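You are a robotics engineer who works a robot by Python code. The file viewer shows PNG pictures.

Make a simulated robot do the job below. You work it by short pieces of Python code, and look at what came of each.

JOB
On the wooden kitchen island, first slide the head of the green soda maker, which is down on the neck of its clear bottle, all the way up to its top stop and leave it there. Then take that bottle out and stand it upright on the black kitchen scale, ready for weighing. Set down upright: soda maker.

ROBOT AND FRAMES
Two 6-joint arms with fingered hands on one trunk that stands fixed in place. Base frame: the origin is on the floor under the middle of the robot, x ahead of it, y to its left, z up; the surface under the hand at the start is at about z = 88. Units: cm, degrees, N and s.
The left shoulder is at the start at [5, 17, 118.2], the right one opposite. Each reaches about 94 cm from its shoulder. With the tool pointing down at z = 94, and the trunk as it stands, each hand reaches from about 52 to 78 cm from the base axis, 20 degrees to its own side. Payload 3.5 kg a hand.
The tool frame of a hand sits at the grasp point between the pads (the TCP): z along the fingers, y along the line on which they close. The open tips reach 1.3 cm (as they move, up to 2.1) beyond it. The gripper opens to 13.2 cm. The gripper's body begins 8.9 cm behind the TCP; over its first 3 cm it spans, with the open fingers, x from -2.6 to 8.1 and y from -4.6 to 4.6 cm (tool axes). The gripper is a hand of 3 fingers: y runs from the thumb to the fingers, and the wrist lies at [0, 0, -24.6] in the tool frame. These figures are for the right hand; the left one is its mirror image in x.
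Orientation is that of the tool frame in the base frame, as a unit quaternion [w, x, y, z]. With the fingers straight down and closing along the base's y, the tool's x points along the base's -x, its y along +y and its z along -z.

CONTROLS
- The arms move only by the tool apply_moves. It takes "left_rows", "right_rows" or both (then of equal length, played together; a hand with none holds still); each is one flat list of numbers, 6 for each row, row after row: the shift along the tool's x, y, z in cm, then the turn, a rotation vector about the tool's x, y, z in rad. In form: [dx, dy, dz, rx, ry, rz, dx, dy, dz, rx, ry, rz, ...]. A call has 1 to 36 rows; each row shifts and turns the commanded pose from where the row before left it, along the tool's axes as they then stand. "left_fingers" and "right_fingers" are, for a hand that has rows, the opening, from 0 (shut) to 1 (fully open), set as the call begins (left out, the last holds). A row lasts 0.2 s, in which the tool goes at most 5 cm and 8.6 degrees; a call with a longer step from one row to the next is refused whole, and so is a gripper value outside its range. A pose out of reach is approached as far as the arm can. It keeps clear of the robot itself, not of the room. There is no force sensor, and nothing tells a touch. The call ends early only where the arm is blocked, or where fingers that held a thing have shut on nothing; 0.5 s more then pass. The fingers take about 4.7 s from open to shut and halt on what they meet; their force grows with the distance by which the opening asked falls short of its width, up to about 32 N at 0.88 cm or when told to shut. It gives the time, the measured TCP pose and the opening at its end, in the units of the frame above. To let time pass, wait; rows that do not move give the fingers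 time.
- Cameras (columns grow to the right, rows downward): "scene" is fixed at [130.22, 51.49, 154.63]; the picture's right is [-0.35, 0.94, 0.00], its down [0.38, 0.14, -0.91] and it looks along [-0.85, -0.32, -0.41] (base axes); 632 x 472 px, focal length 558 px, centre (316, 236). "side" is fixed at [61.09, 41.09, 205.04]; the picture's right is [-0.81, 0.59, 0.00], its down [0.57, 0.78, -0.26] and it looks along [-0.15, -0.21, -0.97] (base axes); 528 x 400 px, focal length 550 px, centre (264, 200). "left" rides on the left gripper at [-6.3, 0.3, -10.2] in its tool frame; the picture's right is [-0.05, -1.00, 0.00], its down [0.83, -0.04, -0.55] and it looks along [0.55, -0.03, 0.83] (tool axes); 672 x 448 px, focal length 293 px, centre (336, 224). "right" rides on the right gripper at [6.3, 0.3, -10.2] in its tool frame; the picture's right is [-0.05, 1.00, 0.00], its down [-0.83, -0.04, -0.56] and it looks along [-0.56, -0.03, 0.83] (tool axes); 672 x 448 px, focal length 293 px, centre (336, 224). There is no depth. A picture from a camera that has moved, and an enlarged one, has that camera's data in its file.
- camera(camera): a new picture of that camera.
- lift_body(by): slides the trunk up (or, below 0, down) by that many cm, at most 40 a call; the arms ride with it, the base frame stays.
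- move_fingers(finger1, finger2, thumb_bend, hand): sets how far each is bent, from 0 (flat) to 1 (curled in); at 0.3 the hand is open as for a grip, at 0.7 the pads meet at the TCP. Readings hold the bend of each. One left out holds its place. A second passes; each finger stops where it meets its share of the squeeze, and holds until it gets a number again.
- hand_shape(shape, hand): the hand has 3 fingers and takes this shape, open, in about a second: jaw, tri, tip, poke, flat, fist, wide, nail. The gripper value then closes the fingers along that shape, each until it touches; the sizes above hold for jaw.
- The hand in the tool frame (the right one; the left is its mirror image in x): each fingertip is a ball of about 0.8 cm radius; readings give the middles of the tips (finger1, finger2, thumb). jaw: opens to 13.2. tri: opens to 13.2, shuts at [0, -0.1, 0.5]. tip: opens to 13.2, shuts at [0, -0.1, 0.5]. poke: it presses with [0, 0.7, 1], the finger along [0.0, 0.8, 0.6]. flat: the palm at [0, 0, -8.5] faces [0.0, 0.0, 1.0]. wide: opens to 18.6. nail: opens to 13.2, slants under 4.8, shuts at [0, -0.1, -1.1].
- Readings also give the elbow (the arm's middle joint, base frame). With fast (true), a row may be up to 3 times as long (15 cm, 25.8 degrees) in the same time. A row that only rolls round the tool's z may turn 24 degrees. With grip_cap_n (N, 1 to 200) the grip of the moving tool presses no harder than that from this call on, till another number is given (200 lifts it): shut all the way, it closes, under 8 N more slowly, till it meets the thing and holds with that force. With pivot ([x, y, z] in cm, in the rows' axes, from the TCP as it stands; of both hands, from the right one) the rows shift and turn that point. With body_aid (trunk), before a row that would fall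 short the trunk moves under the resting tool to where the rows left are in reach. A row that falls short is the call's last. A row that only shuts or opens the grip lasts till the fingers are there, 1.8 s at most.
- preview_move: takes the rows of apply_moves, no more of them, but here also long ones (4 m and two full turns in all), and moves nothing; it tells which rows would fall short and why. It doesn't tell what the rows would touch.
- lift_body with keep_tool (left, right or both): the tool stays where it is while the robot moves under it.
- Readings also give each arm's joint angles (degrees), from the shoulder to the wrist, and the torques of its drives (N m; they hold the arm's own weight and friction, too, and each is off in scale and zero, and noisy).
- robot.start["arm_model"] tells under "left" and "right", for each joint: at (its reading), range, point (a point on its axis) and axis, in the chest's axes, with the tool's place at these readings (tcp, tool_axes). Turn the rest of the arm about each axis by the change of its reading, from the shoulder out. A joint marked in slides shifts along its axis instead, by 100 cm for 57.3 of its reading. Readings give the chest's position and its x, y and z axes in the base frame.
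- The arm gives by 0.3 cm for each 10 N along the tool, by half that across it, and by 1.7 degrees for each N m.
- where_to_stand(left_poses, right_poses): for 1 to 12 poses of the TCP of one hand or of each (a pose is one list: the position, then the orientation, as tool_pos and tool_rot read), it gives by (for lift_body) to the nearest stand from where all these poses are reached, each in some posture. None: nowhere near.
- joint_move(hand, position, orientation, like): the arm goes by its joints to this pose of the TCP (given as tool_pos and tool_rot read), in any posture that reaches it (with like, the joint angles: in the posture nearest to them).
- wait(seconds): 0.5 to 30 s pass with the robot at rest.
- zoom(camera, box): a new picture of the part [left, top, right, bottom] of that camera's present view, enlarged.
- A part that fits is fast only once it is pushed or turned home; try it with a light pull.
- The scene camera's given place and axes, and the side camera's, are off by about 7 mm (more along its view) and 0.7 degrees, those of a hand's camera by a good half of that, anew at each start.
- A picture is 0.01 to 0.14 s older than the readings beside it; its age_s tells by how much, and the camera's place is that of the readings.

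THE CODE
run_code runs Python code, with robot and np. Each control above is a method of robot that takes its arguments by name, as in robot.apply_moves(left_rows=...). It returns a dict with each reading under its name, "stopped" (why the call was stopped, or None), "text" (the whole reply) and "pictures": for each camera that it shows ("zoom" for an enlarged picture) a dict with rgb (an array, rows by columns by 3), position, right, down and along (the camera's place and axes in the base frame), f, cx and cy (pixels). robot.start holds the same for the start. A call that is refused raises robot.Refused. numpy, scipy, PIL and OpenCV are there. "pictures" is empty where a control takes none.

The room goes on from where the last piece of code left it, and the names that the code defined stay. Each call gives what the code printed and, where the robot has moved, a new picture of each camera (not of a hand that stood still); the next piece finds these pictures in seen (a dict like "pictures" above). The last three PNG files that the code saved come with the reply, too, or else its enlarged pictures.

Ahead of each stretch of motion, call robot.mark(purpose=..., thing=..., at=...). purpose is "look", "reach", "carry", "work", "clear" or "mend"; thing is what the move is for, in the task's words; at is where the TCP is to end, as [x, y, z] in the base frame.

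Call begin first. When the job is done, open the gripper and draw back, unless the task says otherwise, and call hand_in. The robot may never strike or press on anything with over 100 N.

Request:
begin()

```text
The code runs in /workdir/runs/start0.
time_s: 0.0
left_tool_pos: [35.75, 61.49, 110.58]
left_tool_rot: [-0.001, 0.001, 1.0, 0.0]
left_finger_gap: 13.18
left_shape: jaw
left_bend: [0.3, 0.3, 0.3]
left_fingertips: [[-1.14, 7.45, 0.48], [1.23, 7.4, 0.51], [0.06, -7.52, 0.41]]
left_joint angles: [55.4, 107.6, 0.0, 8.4, 0.0, -107.6, 34.6]
left_joint torques: [0.48, 13.29, -0.78, 7.62, -0.15, 0.04, -0.03]
left_elbow: [30.43, 53.31, 132.1]
right_tool_pos: [68.31, -16.91, 107.88]
right_tool_rot: [-0.001, 0.0, 1.0, 0.0]
right_finger_gap: 13.18
right_shape: jaw
right_bend: [0.3, 0.3, 0.3]
right_fingertips: [[1.19, 7.45, 0.51], [-1.15, 7.39, 0.49], [0.07, -7.5, 0.37]]
right_joint angles: [0.0, 102.9, 0.0, 13.1, 0.0, -102.9, -90.0]
right_joint torques: [-0.23, 14.54, -0.59, 4.82, 0.06, -0.07, -0.12]
right_elbow: [58.31, -17.16, 130.5]
trunk travel left (down, up): [-66.7, 4.3]
chest position: [0.04, 0.07, 118.21]
chest axes: [[1.0, 0.0, -0.0009], [0.0, 1.0, -0.0006], [0.0009, 0.0006, 1.0]]
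at 0 s; pictures: scene, right, left, side
```

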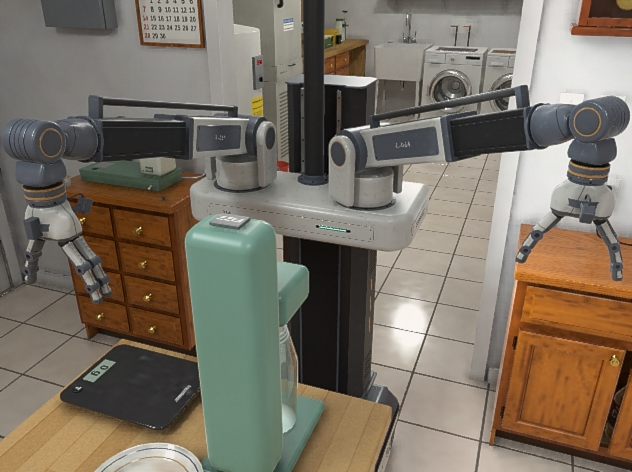

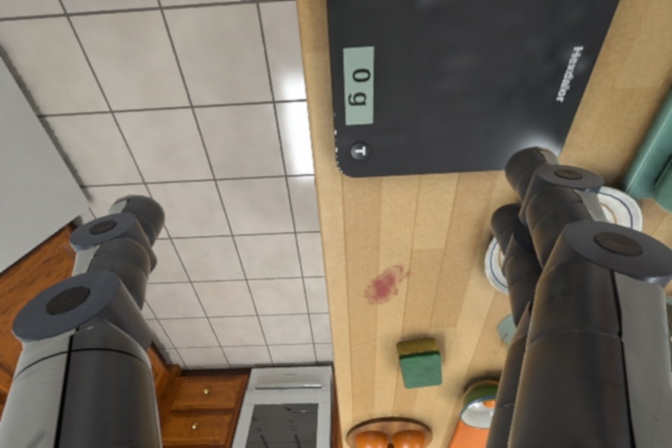

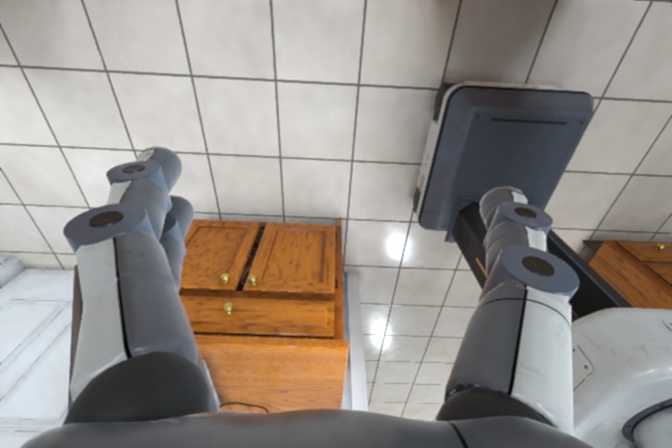

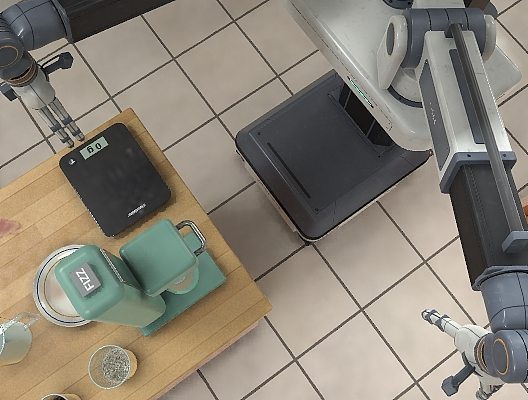

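```python
import json
print(robot.start.keys())
print(json.dumps(robot.start["arm_model"],default=lambda o:np.asarray(o).tolist()))
for k,p in robot.start['pictures'].items():
    print(k,{a:b for a,b in p.items() if a!='rgb'})
z1=robot.zoom(camera='side',box=[40,190,250,350])
z2=robot.zoom(camera='scene',box=[160,200,400,472])
z3=robot.zoom(camera='side',box=[140,205,240,305])
```

```text
dict_keys(['stopped', 'text', 'time_s', 'left_tool_pos', 'left_tool_rot', 'left_finger_gap', 'left_shape', 'left_bend', 'left_fingertips', 'left_joint angles', 'left_joint torques', 'left_elbow', 'right_tool_pos', 'right_tool_rot', 'right_finger_gap', 'right_shape', 'right_bend', 'right_fingertips', 'right_joint angles', 'right_joint torques', 'right_elbow', 'trunk travel left (down, up)', 'chest position', 'chest axes', 'pictures', 'arm_model'])
{"left": {"at": [55.41, 107.56, 0.01, 8.35, 0.0, -107.56, 34.59], "range": [[-107.0, 107.0], [38.0, 138.0], [0.0, 0.0], [0.0, 16.0], [-164.0, 164.0], [-115.0, 115.0], [-172.0, 172.0]], "point": [[4.91, 16.94, -12.91], [4.9, 16.93, 0.09], [21.13, 40.47, 9.17], [30.1, 53.48, 14.18], [30.1, 53.48, 14.18], [35.51, 61.33, 17.21], [35.51, 61.33, 10.71]], "axis": [[-0.0009, -0.0006, 1.0], [0.8232, -0.5677, 0.0004], [0.0, 0.0, 0.0], [0.541, 0.7847, 0.3026], [-0.541, -0.7847, -0.3026], [0.8232, -0.5677, 0.0003], [-0.0008, -0.0006, 1.0]], "slides": [false, false, false, true, false, false, false], "tcp": [35.53, 61.34, -7.42], "tool_axes": [[-1.0, 0.0, -0.0008], [0.0, 1.0, 0.0006], [0.0008, 0.0006, -1.0]]}, "right": {"at": [0.0, 102.88, 0.0, 13.08, 0.0, -102.88, -90.0], "range": [[-107.0, 107.0], [38.0, 138.0], [0.0, 0.0], [0.0, 16.0], [-164.0, 164.0], [-115.0, 115.0], [-172.0, 172.0]], "point": [[4.91, -17.06, -12.93], [4.9, -17.07, 0.07], [34.14, -17.07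, 6.78], [58.34, -17.07, 12.34], [58.34, -17.07, 12.34], [68.09, -17.08, 14.58], [68.09, -17.07, 8.08]], "axis": [[0.0009, 0.0006, -1.0], [0.0, -1.0, -0.0006], [0.0, 0.0, 0.0], [0.9746, -0.0002, 0.2238], [0.9746, -0.0002, 0.2238], [0.0, -1.0, -0.0005], [0.0008, 0.0005, -1.0]], "slides": [false, false, false, true, false, false, false], "tcp": [68.11, -17.06, -10.06], "tool_axes": [[-1.0, 0.0001, -0.0008], [0.0001, 1.0, 0.0005], [0.0008, 0.0005, -1.0]]}}
scene {'position': array([130.22,  51.49, 154.63]), 'right': array([-0.3536,  0.9354,  0.    ]), 'down': array([ 0.3826,  0.1447, -0.9125]), 'along': array([-0.8535, -0.3227, -0.4091]), 'f': 558.0, 'cx': 316.0, 'cy': 236.0, 'age_s': 0.028}
right {'position': array([ 61.99, -16.61, 118.15]), 'right': array([ 5.280e-02,  9.986e-01, -4.000e-04]), 'down': array([ 0.8302, -0.0437,  0.5557]), 'along': array([ 0.5549, -0.0297, -0.8314]), 'f': 293.1, 'cx': 336.0, 'cy': 224.0, 'age_s': 0.022}
left {'position': array([ 42.01,  61.88, 120.8 ]), 'right': array([ 5.150e-02, -9.986e-01,  6.000e-04]), 'down': array([-0.8288, -0.0424,  0.558 ]), 'along': array([-0.5573, -0.0293, -0.8298]), 'f': 293.1, 'cx': 336.0, 'cy': 224.0, 'age_s': 0.036}
side {'position': array([ 61.09,  41.09, 205.04]), 'right': array([-0.8086,  0.5884,  0.    ]), 'down': array([ 0.5687,  0.7815, -0.2568]), 'along': array([-0.1511, -0.2076, -0.9665]), 'f': 549.5, 'cx': 264.0, 'cy': 200.0, 'age_s': 0.03}
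at 0 s; pictures: 002_zoom.png, 003_zoom.png, 004_zoom.png
```

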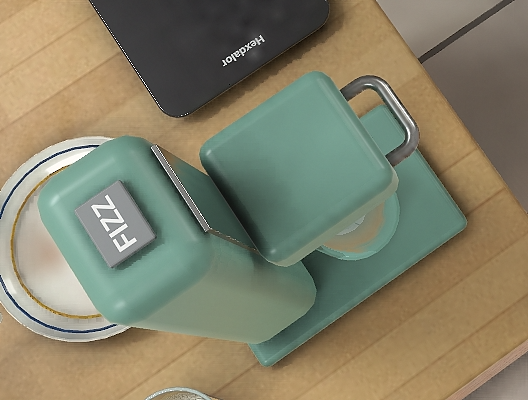

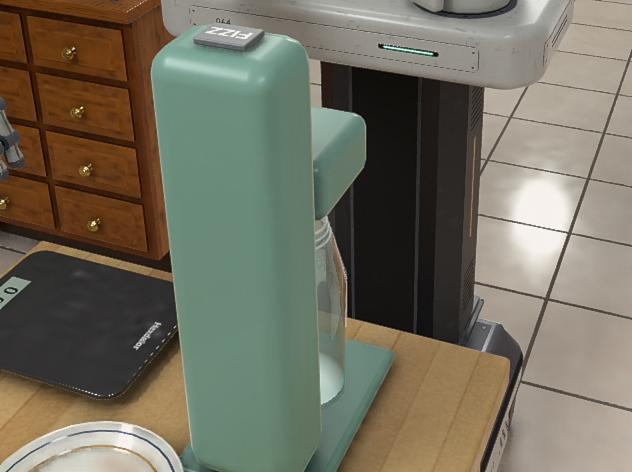

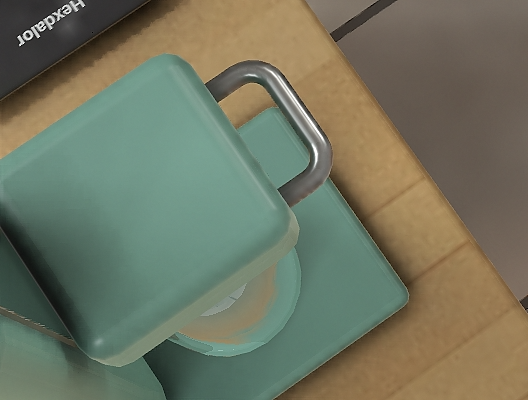

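```python
from scipy.spatial.transform import Rotation as Rot
from PIL import Image, ImageDraw
def ray(p,u,v):
    d=np.array(p['along'])+np.array(p['right'])*(u-p['cx'])/p['f']+np.array(p['down'])*(v-p['cy'])/p['f']
    return np.array(p['position'],float),d/np.linalg.norm(d)
def onz(p,u,v,z):
    o,d=ray(p,u,v); return o+d*(z-o[2])/d[2]
def tri(*obs):
    A=np.zeros((3,3));b=np.zeros(3);R=[]
    for p,u,v in obs:
        o,d=ray(p,u,v);M=np.eye(3)-np.outer(d,d);A+=M;b+=M@o;R.append((o,M))
    x=np.linalg.solve(A,b);return x.round(2),[round(float(np.linalg.norm(M@(x-o))),2) for o,M in R]
def proj(p,X):
    d=np.array(X,float)-p['position'];z=d@p['along']
    return np.array([p['cx']+p['f']*(d@p['right'])/z,p['cy']+p['f']*(d@p['down'])/z])
np.set_printoptions(precision=2,suppress=True)
P=robot.start['pictures']
Z1,Z2,Z3=[z['pictures']['zoom'] for z in (z1,z2,z3)]
print({a:b for a,b in Z1.items() if a!='rgb'})
print('fizz',tri((Z1,113,221),(Z2,229,35)))
print('base corner',tri((Z1,467,222),(Z2,394,351)))
print('table corner',tri((P['side'],272,308),(Z2,511,359)))
print('head front top',tri((Z1,392,176),(Z2,362,116)))
print('scale corner',tri((Z1,172,117),(Z2,112,398)))
for n,u,v in [('tc',272,308),('tc2',131,108)]: print(n,onz(P['side'],u,v,88))
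for u,v in [(467,222),(265,366),(381,104)]: print('base',onz(Z1,u,v,90))
for u,v in [(58,160),(124,121),(173,195),(108,239)]: print('scale',onz(P['side'],u,v,90))
z4=robot.zoom(camera='scene',box=[250,250,350,350])
z5=robot.zoom(camera='scene',box=[250,345,350,445])
z6=robot.zoom(camera='scene',box=[50,330,220,445])
```

```text
{'position': array([ 61.09,  41.09, 205.04]), 'right': array([-0.81,  0.59,  0.  ]), 'down': array([ 0.57,  0.78, -0.26]), 'along': array([-0.15, -0.21, -0.97]), 'f': 1373.7, 'cx': 561.5, 'cy': 25.0, 'age_s': 0.03}
fizz (array([ 75.71,  19.47, 128.88]), [0.27, 0.27])
base corner (array([59.4 , 25.9 , 89.88]), [0.42, 0.42])
table corner (array([55.15, 36.49, 88.71]), [0.6, 0.6])
head front top (array([ 62.03,  24.02, 116.72]), [0.18, 0.18])
scale corner (array([74.55,  3.74, 89.86]), [0.37, 0.37])
tc [55.21 35.86 88.  ]
tc2 [ 54.68 -19.85  88.  ]
base [59.49 25.5  90.  ]
base [79.47 25.39 90.  ]
base [59.67 12.96 90.  ]
scale [ 74.52 -17.79  90.  ]
scale [ 57.77 -17.06  90.  ]
scale [58.42  3.85 90.  ]
scale [74.97  3.8  90.  ]
at 0 s; pictures: 005_zoom.png, 006_zoom.png, 007_zoom.png
```

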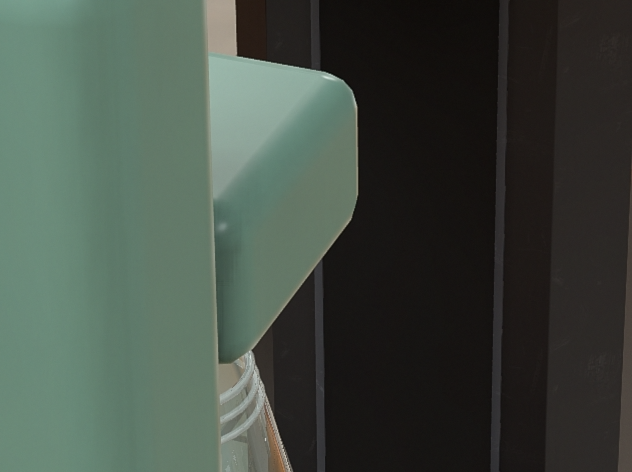

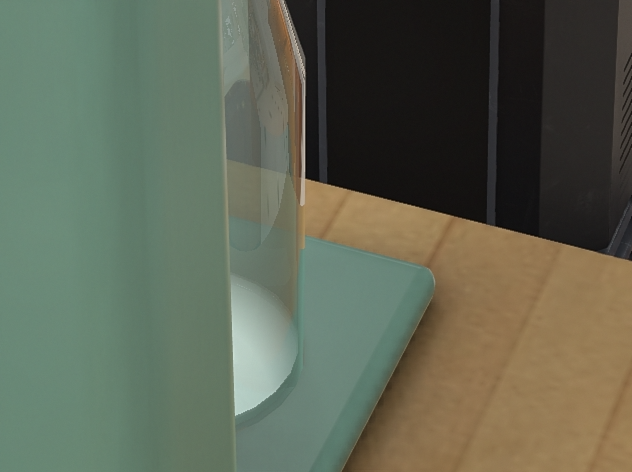

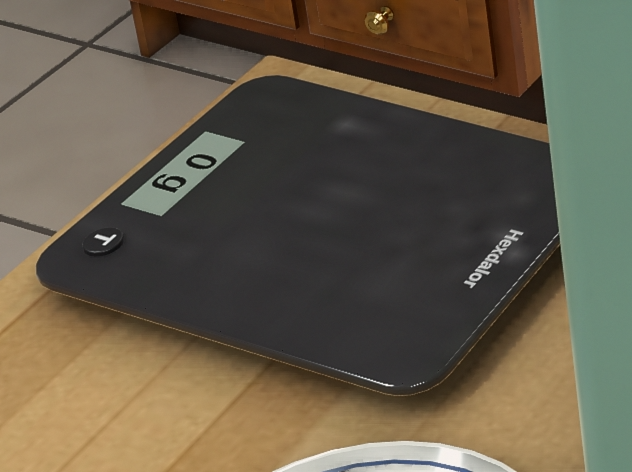

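```python
Z4,Z5,Z6=[z['pictures']['zoom'] for z in (z4,z5,z6)]
def ony(p,u,v,y):
    o,d=ray(p,u,v); return o+d*(y-o[1])/d[1]
def onx(p,u,v,x):
    o,d=ray(p,u,v); return o+d*(x-o[0])/d[0]
for u,v in [(345,82),(355,212),(222,228),(228,362),(248,355)]: print('head side',ony(Z4,u,v,23.9))
for z in (113,114.5,116):
    print(z,[onz(Z3,u,v,z) for u,v in [(212,90),(272,80),(321,152),(285,197)]])
print('head top',[onz(Z3,u,v,116.3) for u,v in [(170,52),(298,222),(90,358)]],onz(Z1,199,152,116.3))
print('bottle base',[onz(Z5,u,v,90) for u,v in [(236,422),(270,405),(293,378),(302,345)]])
print('bottle shoulder',[onx(Z5,u,v,65) for u,v in [(305,60),(305,205),(287,0)]])
print('rail',[onz(Z1,u,v,127) for u,v in [(155,146),(208,230)]])
AM=robot.start['arm_model']
def fk(q,hand='right',chest=np.array([0.04,0.07,118.21])):
    m=AM[hand];R=np.eye(3);t=np.zeros(3);pts=[]
    for i in range(7):
        a=np.array(m['axis'][i]);p=np.array(m['point'][i]);d=q[i]-m['at'][i]
        pts.append(R@p+t+chest)
        if np.linalg.norm(a)<.5: continue
        if m['slides'][i]: Ri=np.eye(3);ti=a*d*100/57.3
        else: Ri=Rot.from_rotvec(a*np.radians(d)).as_matrix();ti=p-Ri@p
        t=R@ti+t;R=R@Ri
    return R@np.array(m['tcp'])+t+chest,R@np.array(m['tool_axes']).T,pts
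from scipy.optimize import least_squares
def ik(p,R,q0,hand='right',chest=np.array([0.04,0.07,118.21])):
    idx=[0,1,3,4,5,6]
    def f(x):
        q=np.zeros(7);q[idx]=x;pp,RR,_=fk(q,hand,chest)
        return np.r_[pp-p,30*Rot.from_matrix(RR@R.T).as_rotvec(),1e-4*(x-np.array(q0)[idx])]
    s=least_squares(f,np.array(q0,float)[idx],method='lm');q=np.zeros(7);q[idx]=s.x;return q
def ori(head,pitch,roll):
    # heading, pitch down, roll 0 = camera below
    R0=np.array([[0,0,1],[0,1,0],[-1,0,0]],float)
    return Rot.from_euler('z',head,degrees=True).as_matrix()@Rot.from_euler('y',pitch,degrees=True).as_matrix()@R0@Rot.from_euler('z',roll,degrees=True).as_matrix()
q0=np.array(robot.start['right_joint angles'])
print(ori(0,90,0))
for name,p,h,pt in [('pre',[48,19.3,114.5],0,0),('handle',[59.3,19.3,114.5],0,0),('up',[59.3,19.3,123],0,0),('prebot',[54,14,99],20,0),('bot',[66.5,19.3,99],20,0),('place',[66,-5,99],50,0)]:
    for roll in (0,90,-90,180):
        q=ik(np.array(p),ori(h,pt,roll),[30,90,0,5,60,-50,0]);w=lambda a:(a+180)%360-180
        q[4:]=w(q[4:]);q2=q.copy();q2[4]=w(q[4]+180);q2[5]=-q[5];q2[6]=w(q[6]+180)
        print(name,roll,q.round(0),q2[4:].round(0))
```

```text
head side [ 61.41  23.9  116.26]
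head side [ 60.62  23.9  111.1 ]
head side [ 70.94  23.9  116.19]
head side [ 70.8   23.9  111.58]
head side [ 69.37  23.9  110.95]
113 [array([ 61.6,  16.5, 113. ]), array([ 59.28,  17.65, 113.  ]), array([ 59.35,  21.46, 113.  ]), array([ 61.67,  22.15, 113.  ])]
114.5 [array([ 61.59,  16.9 , 114.5 ]), array([ 59.31,  18.03, 114.5 ]), array([ 59.38,  21.78, 114.5 ]), array([ 61.66,  22.46, 114.5 ])]
116 [array([ 61.58,  17.3 , 116.  ]), array([ 59.34,  18.41, 116.  ]), array([ 59.4,  22.1, 116. ]), array([ 61.65,  22.77, 116.  ])]
head top [array([ 62.09,  15.02, 116.3 ]), array([ 61.79,  23.99, 116.3 ]), array([ 71.59,  23.62, 116.3 ])] [ 71.38  15.05 116.3 ]
bottle base [array([68.85, 22.73, 90.  ]), array([67.72, 23.48, 90.  ]), array([66.28, 23.72, 90.  ]), array([64.7, 23.4, 90. ])]
bottle shoulder [array([ 65.  ,  23.81, 102.33]), array([65.  , 23.73, 96.4 ]), array([ 65.  ,  23.21, 104.54])]
rail [array([ 72. ,  16.4, 127. ]), array([ 72.11,  22.26, 127.  ])]
[[-1.  0.  0.]
 [ 0.  1.  0.]
 [-0.  0. -1.]]
pre 0 [-63.  85.   0.  -1. -93. -63.   6.] [  87.   63. -174.]
pre 90 [-63.  85.   0.  -1.  87.  63. -84.] [-93. -63.  96.]
pre -90 [-63.  85.   0.  -1.  87.  63.  96.] [-93. -63. -84.]
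pre 180 [-63.  85.   0.  -1.  87.  63.   6.] [ -93.  -63. -174.]
handle 0 [-51.  85.   0.   3. -94. -51.   6.] [  86.   51. -174.]
handle 90 [-51.  85.   0.   3.  86.  51. -84.] [-94. -51.  96.]
handle -90 [-51.  85.   0.   3.  86.  51.  96.] [-94. -51. -84.]
handle 180 [-51.  85.   0.   3.  86.  51.   6.] [ -94.  -51. -174.]
up 0 [-51.  96.   0.   3. -85. -51.  -7.] [ 95.  51. 173.]
up 90 [-51.  96.   0.   3.  95.  51. -97.] [-85. -51.  83.]
up -90 [-51.  96.   0.   3.  95.  51.  83.] [-85. -51. -97.]
up 180 [-51.  96.   0.   3.  95.  51.  -7.] [-85. -51. 173.]
prebot 0 [ -41.   61.    0.   -1.   38.   36. -123.] [-142.  -36.   57.]
prebot 90 [-41.  61.   0.  -1.  38.  36. -33.] [-142.  -36.  147.]
prebot -90 [-41.  61.   0.  -1.  38.  36. 147.] [-142.  -36.  -33.]
prebot 180 [-41.  61.   0.  -1.  38.  36.  57.] [-142.  -36. -123.]
bot 0 [ -36.   68.    0.    5.   37.   27. -124.] [-143.  -27.   56.]
bot 90 [-36.  68.   0.   5.  37.  27. -34.] [-143.  -27.  146.]
bot -90 [-36.  68.   0.   5.  37.  27. 146.] [-143.  -27.  -34.]
bot 180 [-36.  68.   0.   5.  37.  27.  56.] [-143.  -27. -124.]
place 0 [  9.  67.   0.   4. 103. -61. 154.] [-77.  61. -26.]
place 90 [   9.   67.    0.    4.  103.  -61. -116.] [-77.  61.  64.]
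place -90 [  9.  67.   0.   4. 103. -61.  64.] [ -77.   61. -116.]
place 180 [  9.  67.   0.   4. 103. -61. -26.] [-77.  61. 154.]
at 0 s; pictures: none, as the robot has not moved
```

```python
from scipy.spatial.transform import Slerp
def q2R(q): return Rot.from_quat([q[1],q[2],q[3],q[0]]).as_matrix()
def pose(r,h='right'): return np.array(r[h+'_tool_pos'],float),q2R(r[h+'_tool_rot'])
def rows_of(p0,R0,poses):
    out=[]
    for p,R in poses:
        out+=list(R0.T@(np.array(p)-p0))+list(Rot.from_matrix(R0.T@R).as_rotvec());p0,R0=np.array(p,float),R
    return [float(x) for x in out]
def bez(pts,t):
    pts=[np.array(p,float) for p in pts]
    while len(pts)>1: pts=[a*(1-t)+b*t for a,b in zip(pts[:-1],pts[1:])]
    return pts[0]
def ease(n,k=3):
    v=np.array([min(1,(i+1)/(k+1),(n-i)/(k+1)) for i in range(n)]);return np.clip(np.cumsum(v)/v.sum(),0,1)
def path(pts,Ra,Rb,n,k=3,t0=0,t1=1):
    s=Slerp([0,1],Rot.from_matrix([Ra,Rb]))
    return [(bez(pts,t),s(float(np.clip((t-t0)/(t1-t0),0,1))).as_matrix()) for t in ease(n,k)]
def show(r):
    for k in ('stopped','time_s','right_tool_pos','right_tool_rot','right_finger_gap','right_bend','right_fingertips','right_joint angles','right_joint torques','chest position'): print(k,r.get(k))
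def check(poses,q):
    for p,R in poses:
        q=ik(p,R,q);print(p,q.round(1))
p0,R0=pose(robot.start)
RH=ori(0,0,-90)
pl=path([p0,[62,-8,111],[53.5,8,113.8],[53.5,19.5,113.8]],R0,RH,20)
check(pl,q0)
print(robot.preview_move(right_rows=rows_of(p0,R0,pl))['text'])
```

```text
[ 68.03 -16.51 108.02] [  -0.8  102.9    0.    12.8   -1.1 -102.   -90.4]
[ 67.46 -15.69 108.29] [  -2.4  103.3    0.    12.    -3.2 -100.5  -91.3]
[ 66.6  -14.39 108.7 ] [ -4.9 104.    0.   10.9  -6.4 -98.1 -92.4]
[ 65.42 -12.56 109.23] [ -8.5 104.7   0.    9.4 -10.8 -95.1 -93.6]
[ 64.23 -10.61 109.74] [-12.4 105.1   0.    7.9 -15.3 -92.  -94.3]
[ 63.04  -8.56 110.24] [-16.6 105.3   0.    6.6 -20.2 -89.  -94.7]
[ 61.86  -6.43 110.72] [-20.9 105.2   0.    5.3 -25.2 -86.1 -94.6]
[ 60.71  -4.23 111.18] [-25.4 104.7   0.    4.2 -30.5 -83.3 -94.3]
[ 59.6   -1.97 111.61] [-30.  103.8   0.    3.2 -36.  -80.7 -93.6]
[ 58.54   0.32 112.01] [-34.5 102.6   0.    2.4 -41.8 -78.2 -92.8]
[ 57.55   2.65 112.38] [-38.8 101.1   0.    1.8 -47.6 -75.8 -91.7]
[ 56.63   4.98 112.71] [-42.8  99.2   0.    1.3 -53.6 -73.5 -90.6]
[ 55.81   7.32 113.  ] [-46.4  97.1   0.    1.  -59.5 -71.3 -89.5]
[ 55.09   9.64 113.26] [-49.6  94.8   0.    0.8 -65.6 -69.  -88.3]
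[ 54.49  11.93 113.47] [-52.2  92.4   0.    0.7 -71.6 -66.7 -87.2]
[ 54.02  14.17 113.63] [-54.3  90.    0.    0.7 -77.7 -64.2 -86.1]
[ 53.69  16.36 113.74] [-55.7  87.6   0.    0.8 -83.9 -61.5 -85. ]
[ 53.55  17.95 113.78] [-56.4  85.8   0.    0.9 -88.8 -59.3 -84.1]
[ 53.51  18.99 113.8 ] [-56.7  84.6   0.    1.  -92.1 -57.7 -83.4]
[ 53.5  19.5 113.8] [-56.8  84.1   0.    1.1 -93.8 -56.9 -83. ]
every row is in reach
right fingertips at the last pose, as now bent (base frame): [[53.9, 18.2, 106.5], [53.9, 20.6, 106.5], [53.8, 19.4, 121.4]]
at 0 s; pictures: scene, side
```

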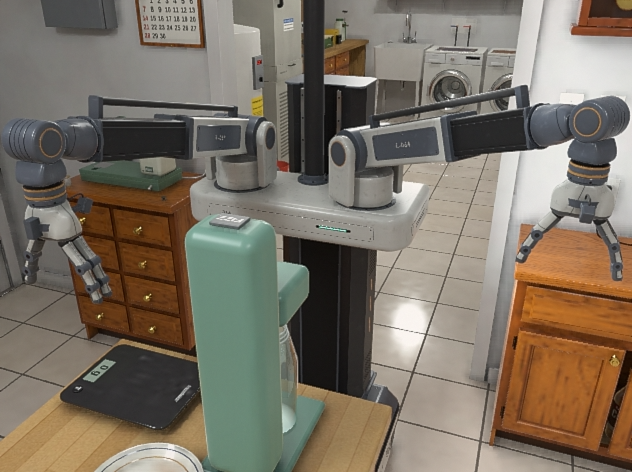

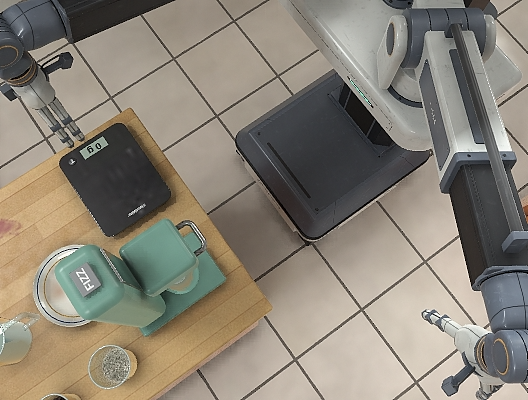

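```python
boxes={'handle':([58.7,16,112.8],[61.5,23,115]),'head':([61.3,14.5,111],[72,24.4,116.8]),'bottle':([62,15.2,89],[70.6,23.8,112]),'col':([71.5,14.5,88],[80.5,24.5,129]),'base':([59.3,12.8,88],[80,25.9,90])}
def dbox(X,b): return np.linalg.norm(np.maximum(0,np.maximum(np.array(b[0])-X,X-np.array(b[1]))))
tips=np.array([[1.2,7.4,.5],[-1.2,7.4,.5],[0,-7.5,.4],[1.2,4,1.3],[-1.2,4,1.3],[0,-4,1.3]])
dm=min(dbox(p+R@t,b) for p,R in pl for t in tips for b in boxes.values());print(dm)
if dm>2.5:
    robot.mark(purpose='reach',thing='handle of the soda maker head',at=[59.4,19.5,113.8])
    r=robot.apply_moves(right_rows=rows_of(p0,R0,pl),right_fingers=0.35);show(r)
    cp,cR=pl[-1]
```

```text
4.190352238724707
stopped None
time_s 5.2
right_tool_pos [53.37, 19.51, 114.03]
right_tool_rot [0.5, -0.499, 0.501, -0.5]
right_finger_gap 4.61
right_bend [0.56, 0.56, 0.56]
right_fingertips [[1.23, 3.1, 0.46], [-1.13, 3.12, 0.42], [-0.03, -3.18, 0.38]]
right_joint angles [-56.9, 84.6, 0.0, 0.9, -93.6, -57.2, -83.4]
right_joint torques [0.32, 10.73, -0.58, -2.83, -0.66, -0.08, -0.18]
chest position [-0.01, 0.12, 118.21]
at 5 s; pictures: scene, right, side
```

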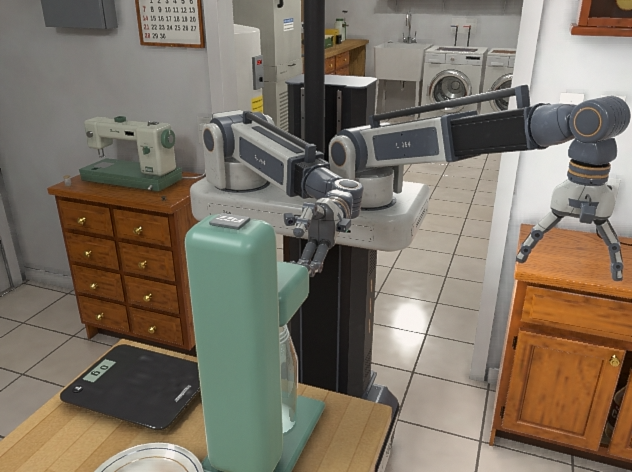

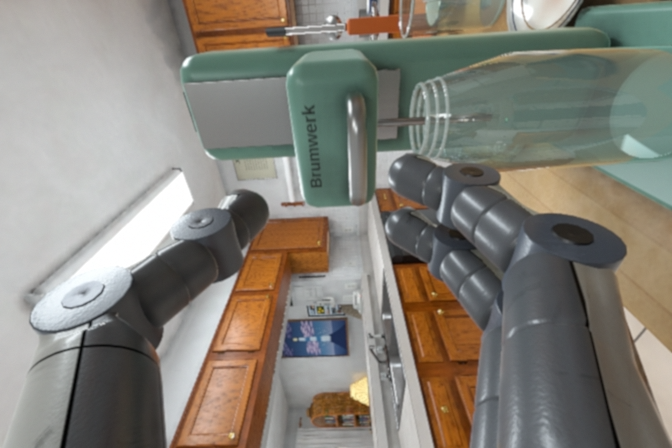

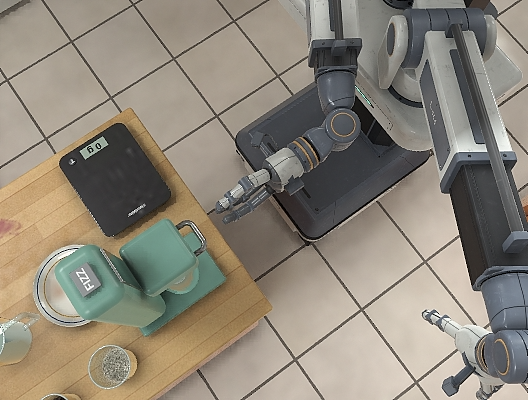

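```python
S1=dict(seen)
a=robot.zoom(camera='right',box=[270,40,520,240]);A=a['pictures']['zoom']
b=robot.zoom(camera='side',box=[165,180,275,265]);B=b['pictures']['zoom']
c=robot.zoom(camera='right',box=[160,30,420,250]);C=c['pictures']['zoom']
p,R=pose(r)
for t in r['right_fingertips']:
    X=p+R@np.array(t);print(X,proj(S1['right'],X),proj(A,X),proj(B,X),proj(C,X))
print({k:v for k,v in A.items() if k!='rgb'})
```

```text
[ 53.83  18.29 110.93] [411.81 176.98] [373.6  306.89] [269.5 153.3] [584.06 299.37]
[ 53.79  20.65 110.91] [407.52 226.61] [363.99 418.04] [306.57 202.68] [575.32 400.41]
[ 53.75  19.53 117.21] [260.66 212.05] [ 35.05 385.42] [278.19 137.93] [276.3  370.76]
{'position': array([ 43.11,  13.24, 113.67]), 'right': array([ 0.  ,  0.05, -1.  ]), 'down': array([-0.55,  0.83,  0.04]), 'along': array([0.83, 0.55, 0.03]), 'f': 656.5, 'cx': 203.8, 'cy': 412.2, 'age_s': 0.054}
at 5 s; pictures: 012_zoom.png, 013_zoom.png, 014_zoom.png
```

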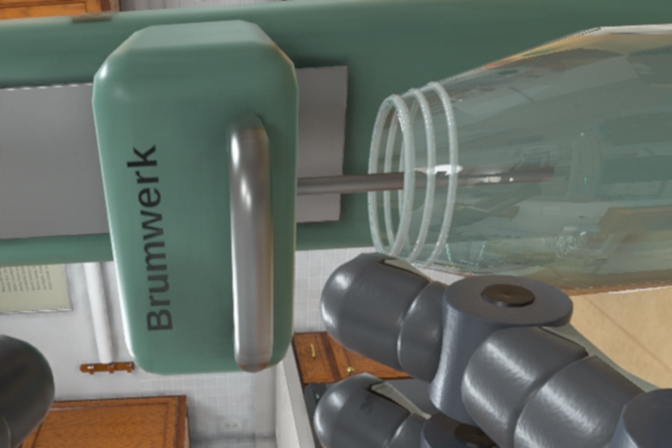

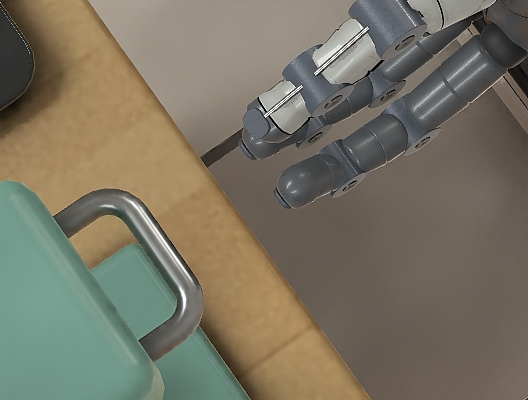

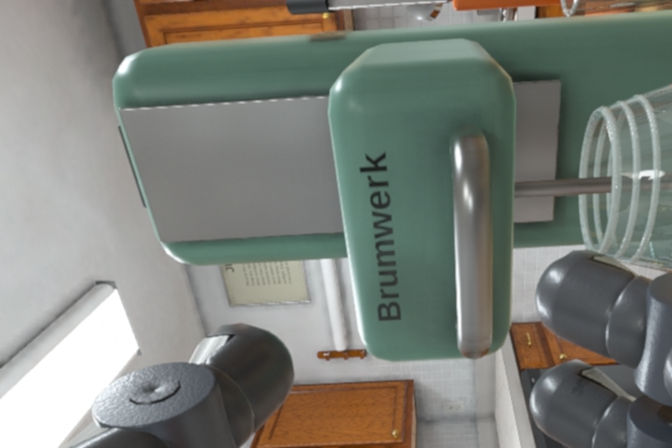

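```python
def shift(p,du,dv):
    q=dict(p);q['cx']=p['cx']+du;q['cy']=p['cy']+dv;return q
Bc=shift(B,-10,-16);Ac=shift(A,-4,-5);Cc=shift(C,-4,-5)
print('bar',[onx(Ac,u,v,59.4) for u,v in [(249,145),(252,245),(254,350)]])
print('bar side',[onz(Bc,u,v,112.4) for u,v in [(61,225),(125,205),(155,246),(186,288),(146,349)]])
print('face',[onz(Bc,u,v,115.5) for u,v in [(53,217),(140,340)]])
print('face hand',[onx(Ac,u,v,62.2) for u,v in [(100,200),(297,200),(200,372),(200,52)]])
print('nozzle',[onx(Ac,u,v,66.4) for u,v in [(300,186),(400,181),(553,174)]])
print('mouth',[onx(Ac,u,v,66.4) for u,v in [(395,96),(388,180),(385,258)]])
print('rail',[onx(Cc,u,v,71.9) for u,v in [(122,109),(163,241),(560,80),(553,221)]])
print('bottle sil',[onx(S1['right'],u,v,66.4) for u,v in [(445,75),(530,52),(600,49),(665,49)]])
```

```text
bar [array([ 59.4 ,  16.72, 112.7 ]), array([ 59.4 ,  19.16, 112.65]), array([ 59.4 ,  22.21, 112.62])]
bar side [array([ 61.69,  17.08, 112.4 ]), array([ 59.38,  17.84, 112.4 ]), array([ 59.35,  19.75, 112.4 ]), array([ 59.32,  21.69, 112.4 ]), array([ 61.74,  22.68, 112.4 ])]
face [array([ 61.73,  17.48, 115.5 ]), array([ 61.71,  22.91, 115.5 ])]
face hand [array([ 62.2 ,  18.6 , 116.84]), array([ 62.2 ,  18.9 , 111.16]), array([ 62.2 ,  24.5 , 114.27]), array([ 62.2 ,  14.98, 113.76])]
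nozzle [array([ 66.4 ,  19.67, 110.52]), array([ 66.4 ,  19.68, 107.07]), array([ 66.4 ,  19.72, 101.83])]
mouth [array([ 66.4 ,  16.96, 107.54]), array([ 66.4 ,  19.62, 107.49]), array([ 66.4 ,  22.46, 107.3 ])]
rail [array([ 71.9 ,  16.78, 127.28]), array([ 71.9 ,  22.79, 127.25]), array([ 71.9 ,  16.66, 108.06]), array([ 71.9 ,  22.81, 107.97])]
bottle sil [array([ 66.4 ,  16.38, 106.06]), array([ 66.4 ,  15.26, 100.45]), array([66.4 , 15.34, 95.73]), array([66.4 , 15.58, 91.29])]
at 5 s; pictures: none, as the robot has not moved
```

```python
cp=np.array([53.37,19.51,114.03]);cR=RH
pl=path([cp,[55.5,19.8,112.65],[59.4,19.8,112.65]],cR,RH,6,k=2)
r=robot.apply_moves(right_rows=rows_of(cp,cR,pl));show(r);cp,cR=pl[-1]
a=robot.zoom(camera='right',box=[220,110,460,290])
b=robot.zoom(camera='side',box=[150,195,250,275])
REF_scene=robot.zoom(camera='scene',box=[170,195,340,325])['pictures']['zoom']
```

```text
stopped None
time_s 6.6
right_tool_pos [59.36, 19.74, 112.61]
right_tool_rot [0.5, -0.499, 0.501, -0.5]
right_finger_gap 4.61
right_bend [0.56, 0.56, 0.56]
right_fingertips [[1.23, 3.1, 0.46], [-1.13, 3.12, 0.42], [-0.03, -3.18, 0.38]]
right_joint angles [-51.0, 83.3, 0.0, 3.1, -95.5, -51.4, -81.1]
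right_joint torques [-0.01, 10.9, -0.56, -3.97, -0.75, -0.14, -0.1]
chest position [0.01, 0.12, 118.21]
at 7 s; pictures: scene, right, side, 016_zoom.png, 017_zoom.png, 018_zoom.png
```

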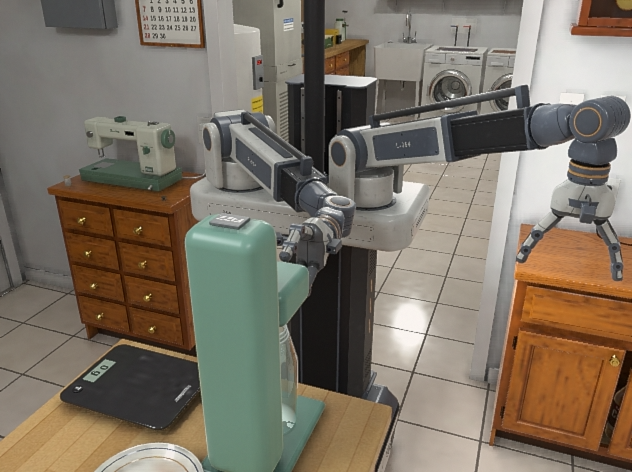

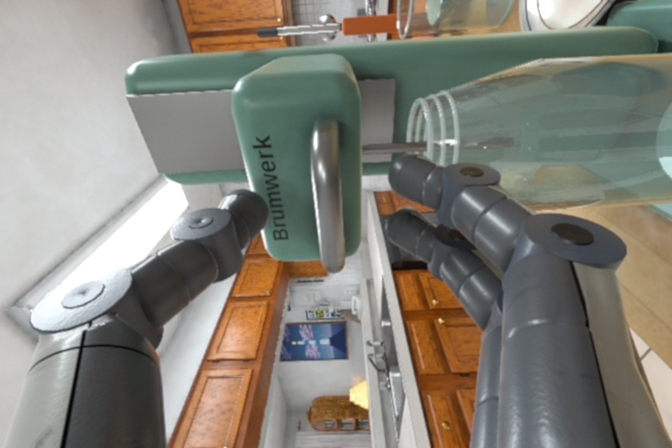

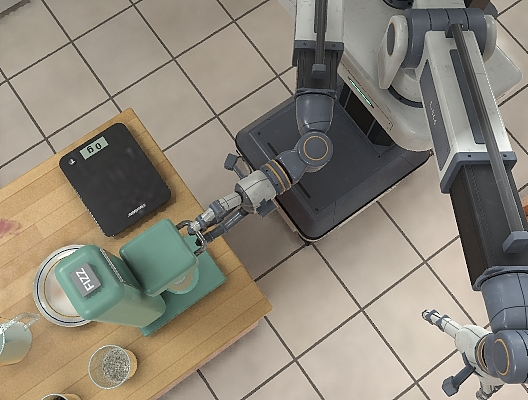

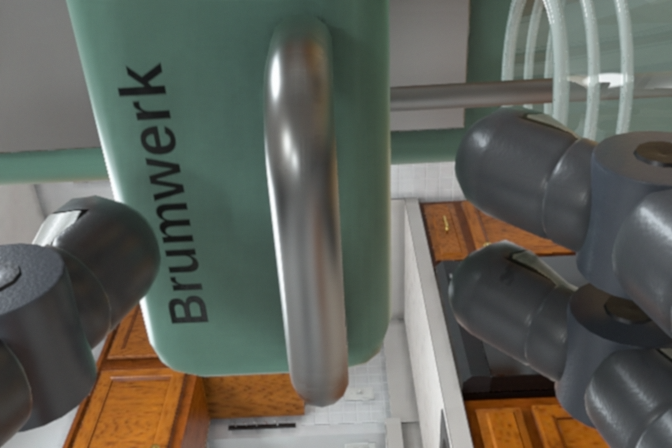

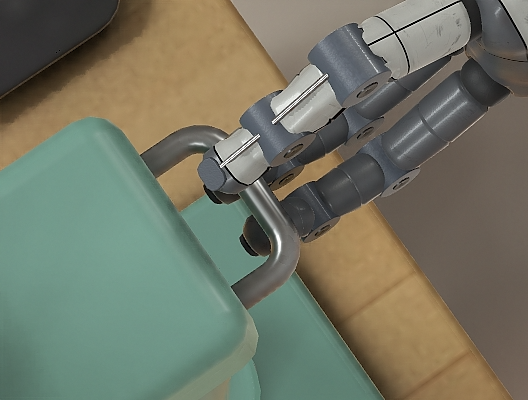

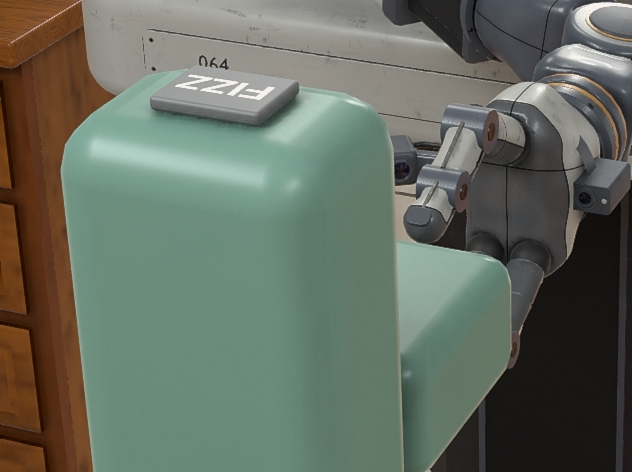

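```python
S2=dict(seen)
REF_side=robot.zoom(camera='side',box=[45,235,145,315])['pictures']['zoom']
REF_base=robot.zoom(camera='scene',box=[250,370,350,470])['pictures']['zoom']
r=robot.apply_moves(right_rows=[0]*6,right_fingers=0.0);show(r)
a=robot.zoom(camera='right',box=[220,110,460,290])
import cv2
def off(ref,new,box):
    l,t,rr,bb=box
    g=lambda p:cv2.GaussianBlur(cv2.cvtColor(np.asarray(p['rgb'],np.uint8),cv2.COLOR_RGB2GRAY).astype(np.float32),(0,0),1.2)
    m=cv2.matchTemplate(g(new),g(ref)[t:bb,l:rr],cv2.TM_CCOEFF_NORMED);y,x=np.unravel_index(m.argmax(),m.shape)
    sp=lambda a,b,c:0.5*(a-c)/(a-2*b+c)
    return np.array([x+sp(*m[y,x-1:x+2])-l,y+sp(*m[y-1:y+2,x])-t]),round(float(m.max()),2)
def machine():
    n=robot.zoom(camera='scene',box=[170,195,340,325])['pictures']['zoom']
    s=robot.zoom(camera='side',box=[45,235,145,315])['pictures']['zoom']
    o,c=off(REF_scene,n,(160,74,290,122));print('scene shift cm (right,down)',o*67.4/n['f'],c)
    o,c=off(REF_side,s,(160,170,260,290));print('side shift cm (right,down)',o*76/s['f'],c)
machine()
```

```text
stopped None
time_s 9.0
right_tool_pos [59.56, 19.72, 112.63]
right_tool_rot [0.5, -0.499, 0.501, -0.5]
right_finger_gap 0.54
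right_bend [0.7, 0.7, 0.68]
right_fingertips [[1.19, 0.87, 0.48], [-1.23, 0.92, 0.43], [0.03, -1.05, 0.22]]
right_joint angles [-50.8, 83.3, 0.0, 3.2, -95.5, -51.3, -81.2]
right_joint torques [-1.53, 12.56, -0.53, -5.33, -0.86, -0.24, -0.18]
chest position [0.06, 0.12, 118.2]
scene shift cm (right,down) [0. 0.] 1.0
side shift cm (right,down) [ 0. -0.] 1.0
at 9 s; pictures: scene, right, side, 023_zoom.png, 024_zoom.png, 025_zoom.png
```

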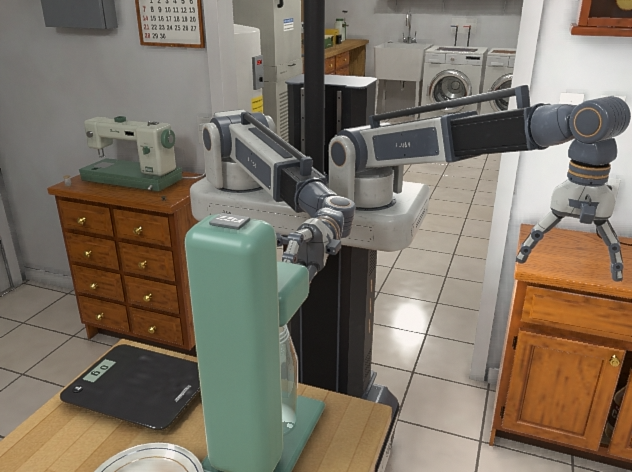

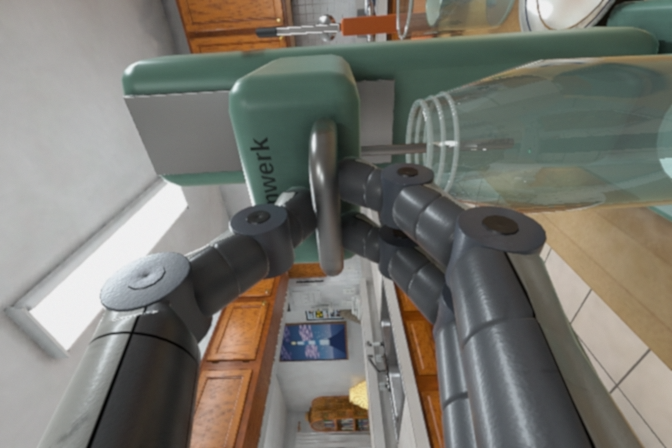

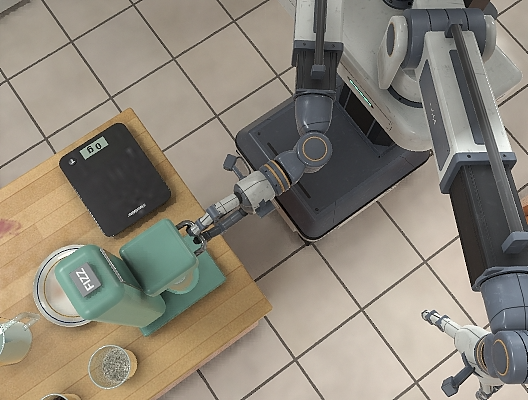

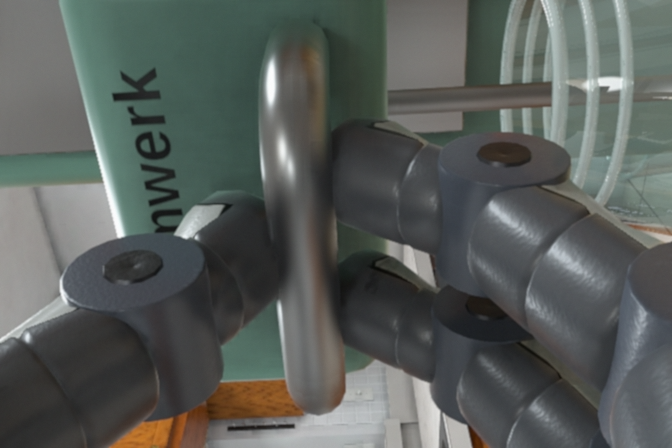

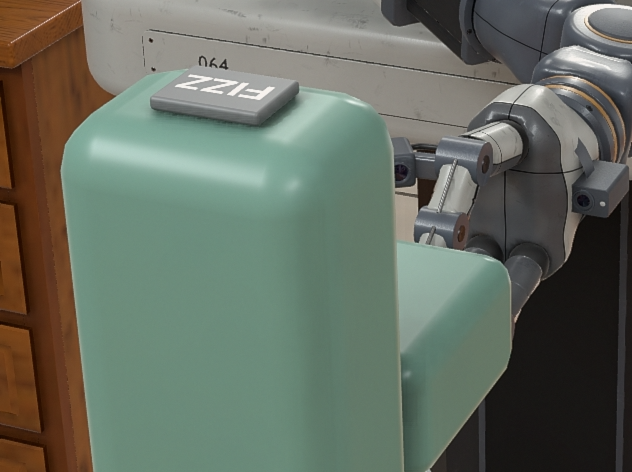

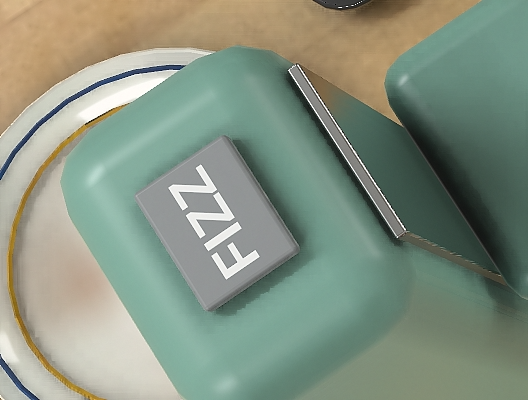

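```python
robot.mark(purpose='work',thing='head of the soda maker',at=[59.5,19.8,122.0])
def line(to,n,k=1,R=None,**kw):
    global cp,cR,r
    pl=path([cp,to],cR,cR if R is None else R,n,k=k)
    r=robot.apply_moves(right_rows=rows_of(cp,cR,pl),**kw);cp,cR=pl[-1];show(r);return r
def machine():
    n=robot.zoom(camera='scene',box=[170,195,340,325])['pictures']['zoom']
    s=robot.zoom(camera='side',box=[45,235,145,315])['pictures']['zoom']
    o,c=off(REF_scene,n,(160,74,290,122));o1=o*67.4/n['f'];print('scene shift cm (right,down)',o1,c)
    o,c=off(REF_side,s,(160,170,260,290));o2=o*76/s['f'];print('side shift cm (right,down)',o2,c)
    return max(np.linalg.norm(o1),np.linalg.norm(o2))
line([59.5,19.8,114.4],4)
if machine()<0.15:
    line([59.5,19.8,119.4],8);machine()
```

```text
stopped None
time_s 10.3
right_tool_pos [59.7, 19.75, 113.92]
right_tool_rot [0.5, -0.498, 0.501, -0.501]
right_finger_gap 0.15
right_bend [0.73, 0.73, 0.74]
right_fingertips [[1.17, 0.29, 0.29], [-1.2, 0.17, 0.29], [0.04, 0.02, -0.18]]
right_joint angles [-50.7, 85.0, 0.0, 3.1, -94.2, -51.1, -83.3]
right_joint torques [-1.26, 15.46, -0.56, -5.24, -2.09, -0.36, -0.12]
chest position [0.12, 0.17, 118.24]
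scene shift cm (right,down) [ 0.55 -0.44] 0.99
side shift cm (right,down) [ 1.   -0.69] 1.0
at 10 s; pictures: scene, right, side, 028_zoom.png, 029_zoom.png
```

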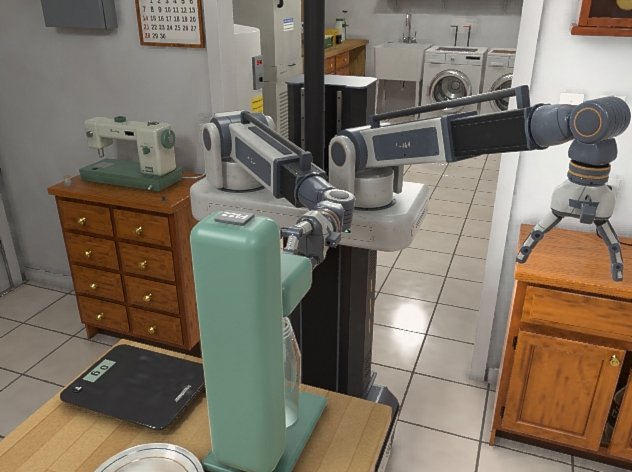

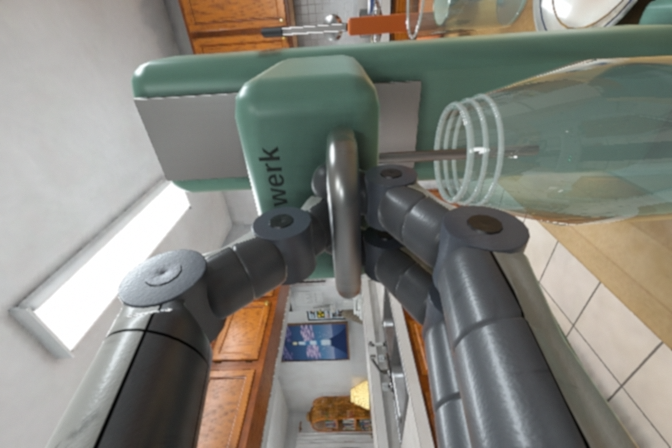

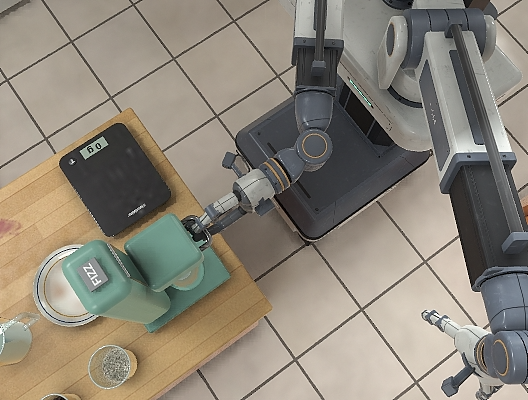

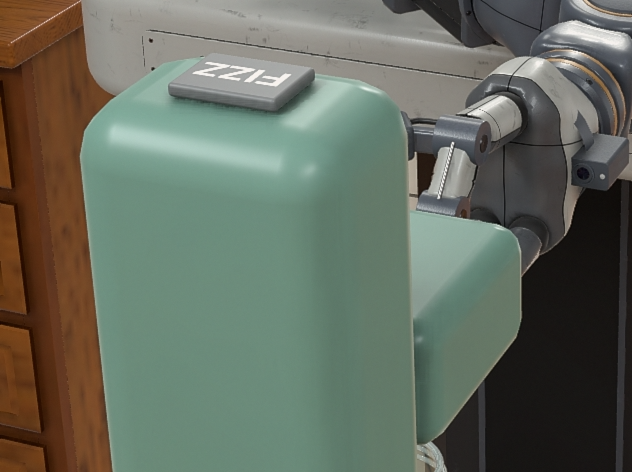

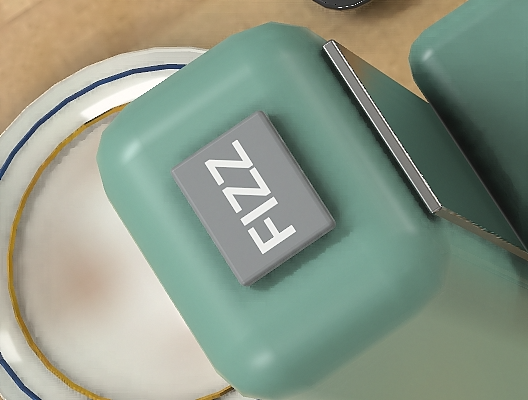

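```python
S3=dict(seen)
nb=robot.zoom(camera='scene',box=[250,370,350,470])['pictures']['zoom']
n1=robot.zoom(camera='side',box=[40,190,250,350])['pictures']['zoom']
A3=robot.zoom(camera='right',box=[220,40,580,310])['pictures']['zoom']
Image.fromarray(np.hstack([REF_base['rgb'],nb['rgb']]).astype(np.uint8)).save('cmp.png')
Image.fromarray(np.hstack([Z1['rgb'],n1['rgb']]).astype(np.uint8)).save('cmp2.png')
Image.fromarray(np.asarray(A3['rgb'],np.uint8)).save('h.png')
print('before: rail',[onx(S2['right'],u,v,71.9) for u,v in [(127,96),(394,79)]],'nozzle',onx(S2['right'],514,142,66.4))
print('now: rail',[onx(S3['right'],u,v,70.7) for u,v in [(136,98),(421,82)]],'nozzle',onx(S3['right'],540,149,65.2))
```

```text
before: rail [array([ 71.9 ,  16.57, 127.64]), array([ 71.9 ,  16.48, 108.49])] nozzle [ 66.4   19.49 102.14]
now: rail [array([ 70.7 ,  16.52, 127.38]), array([ 70.7 ,  16.59, 108.25])] nozzle [ 65.2   19.49 102.77]
at 10 s; pictures: cmp.png, cmp2.png, h.png
```

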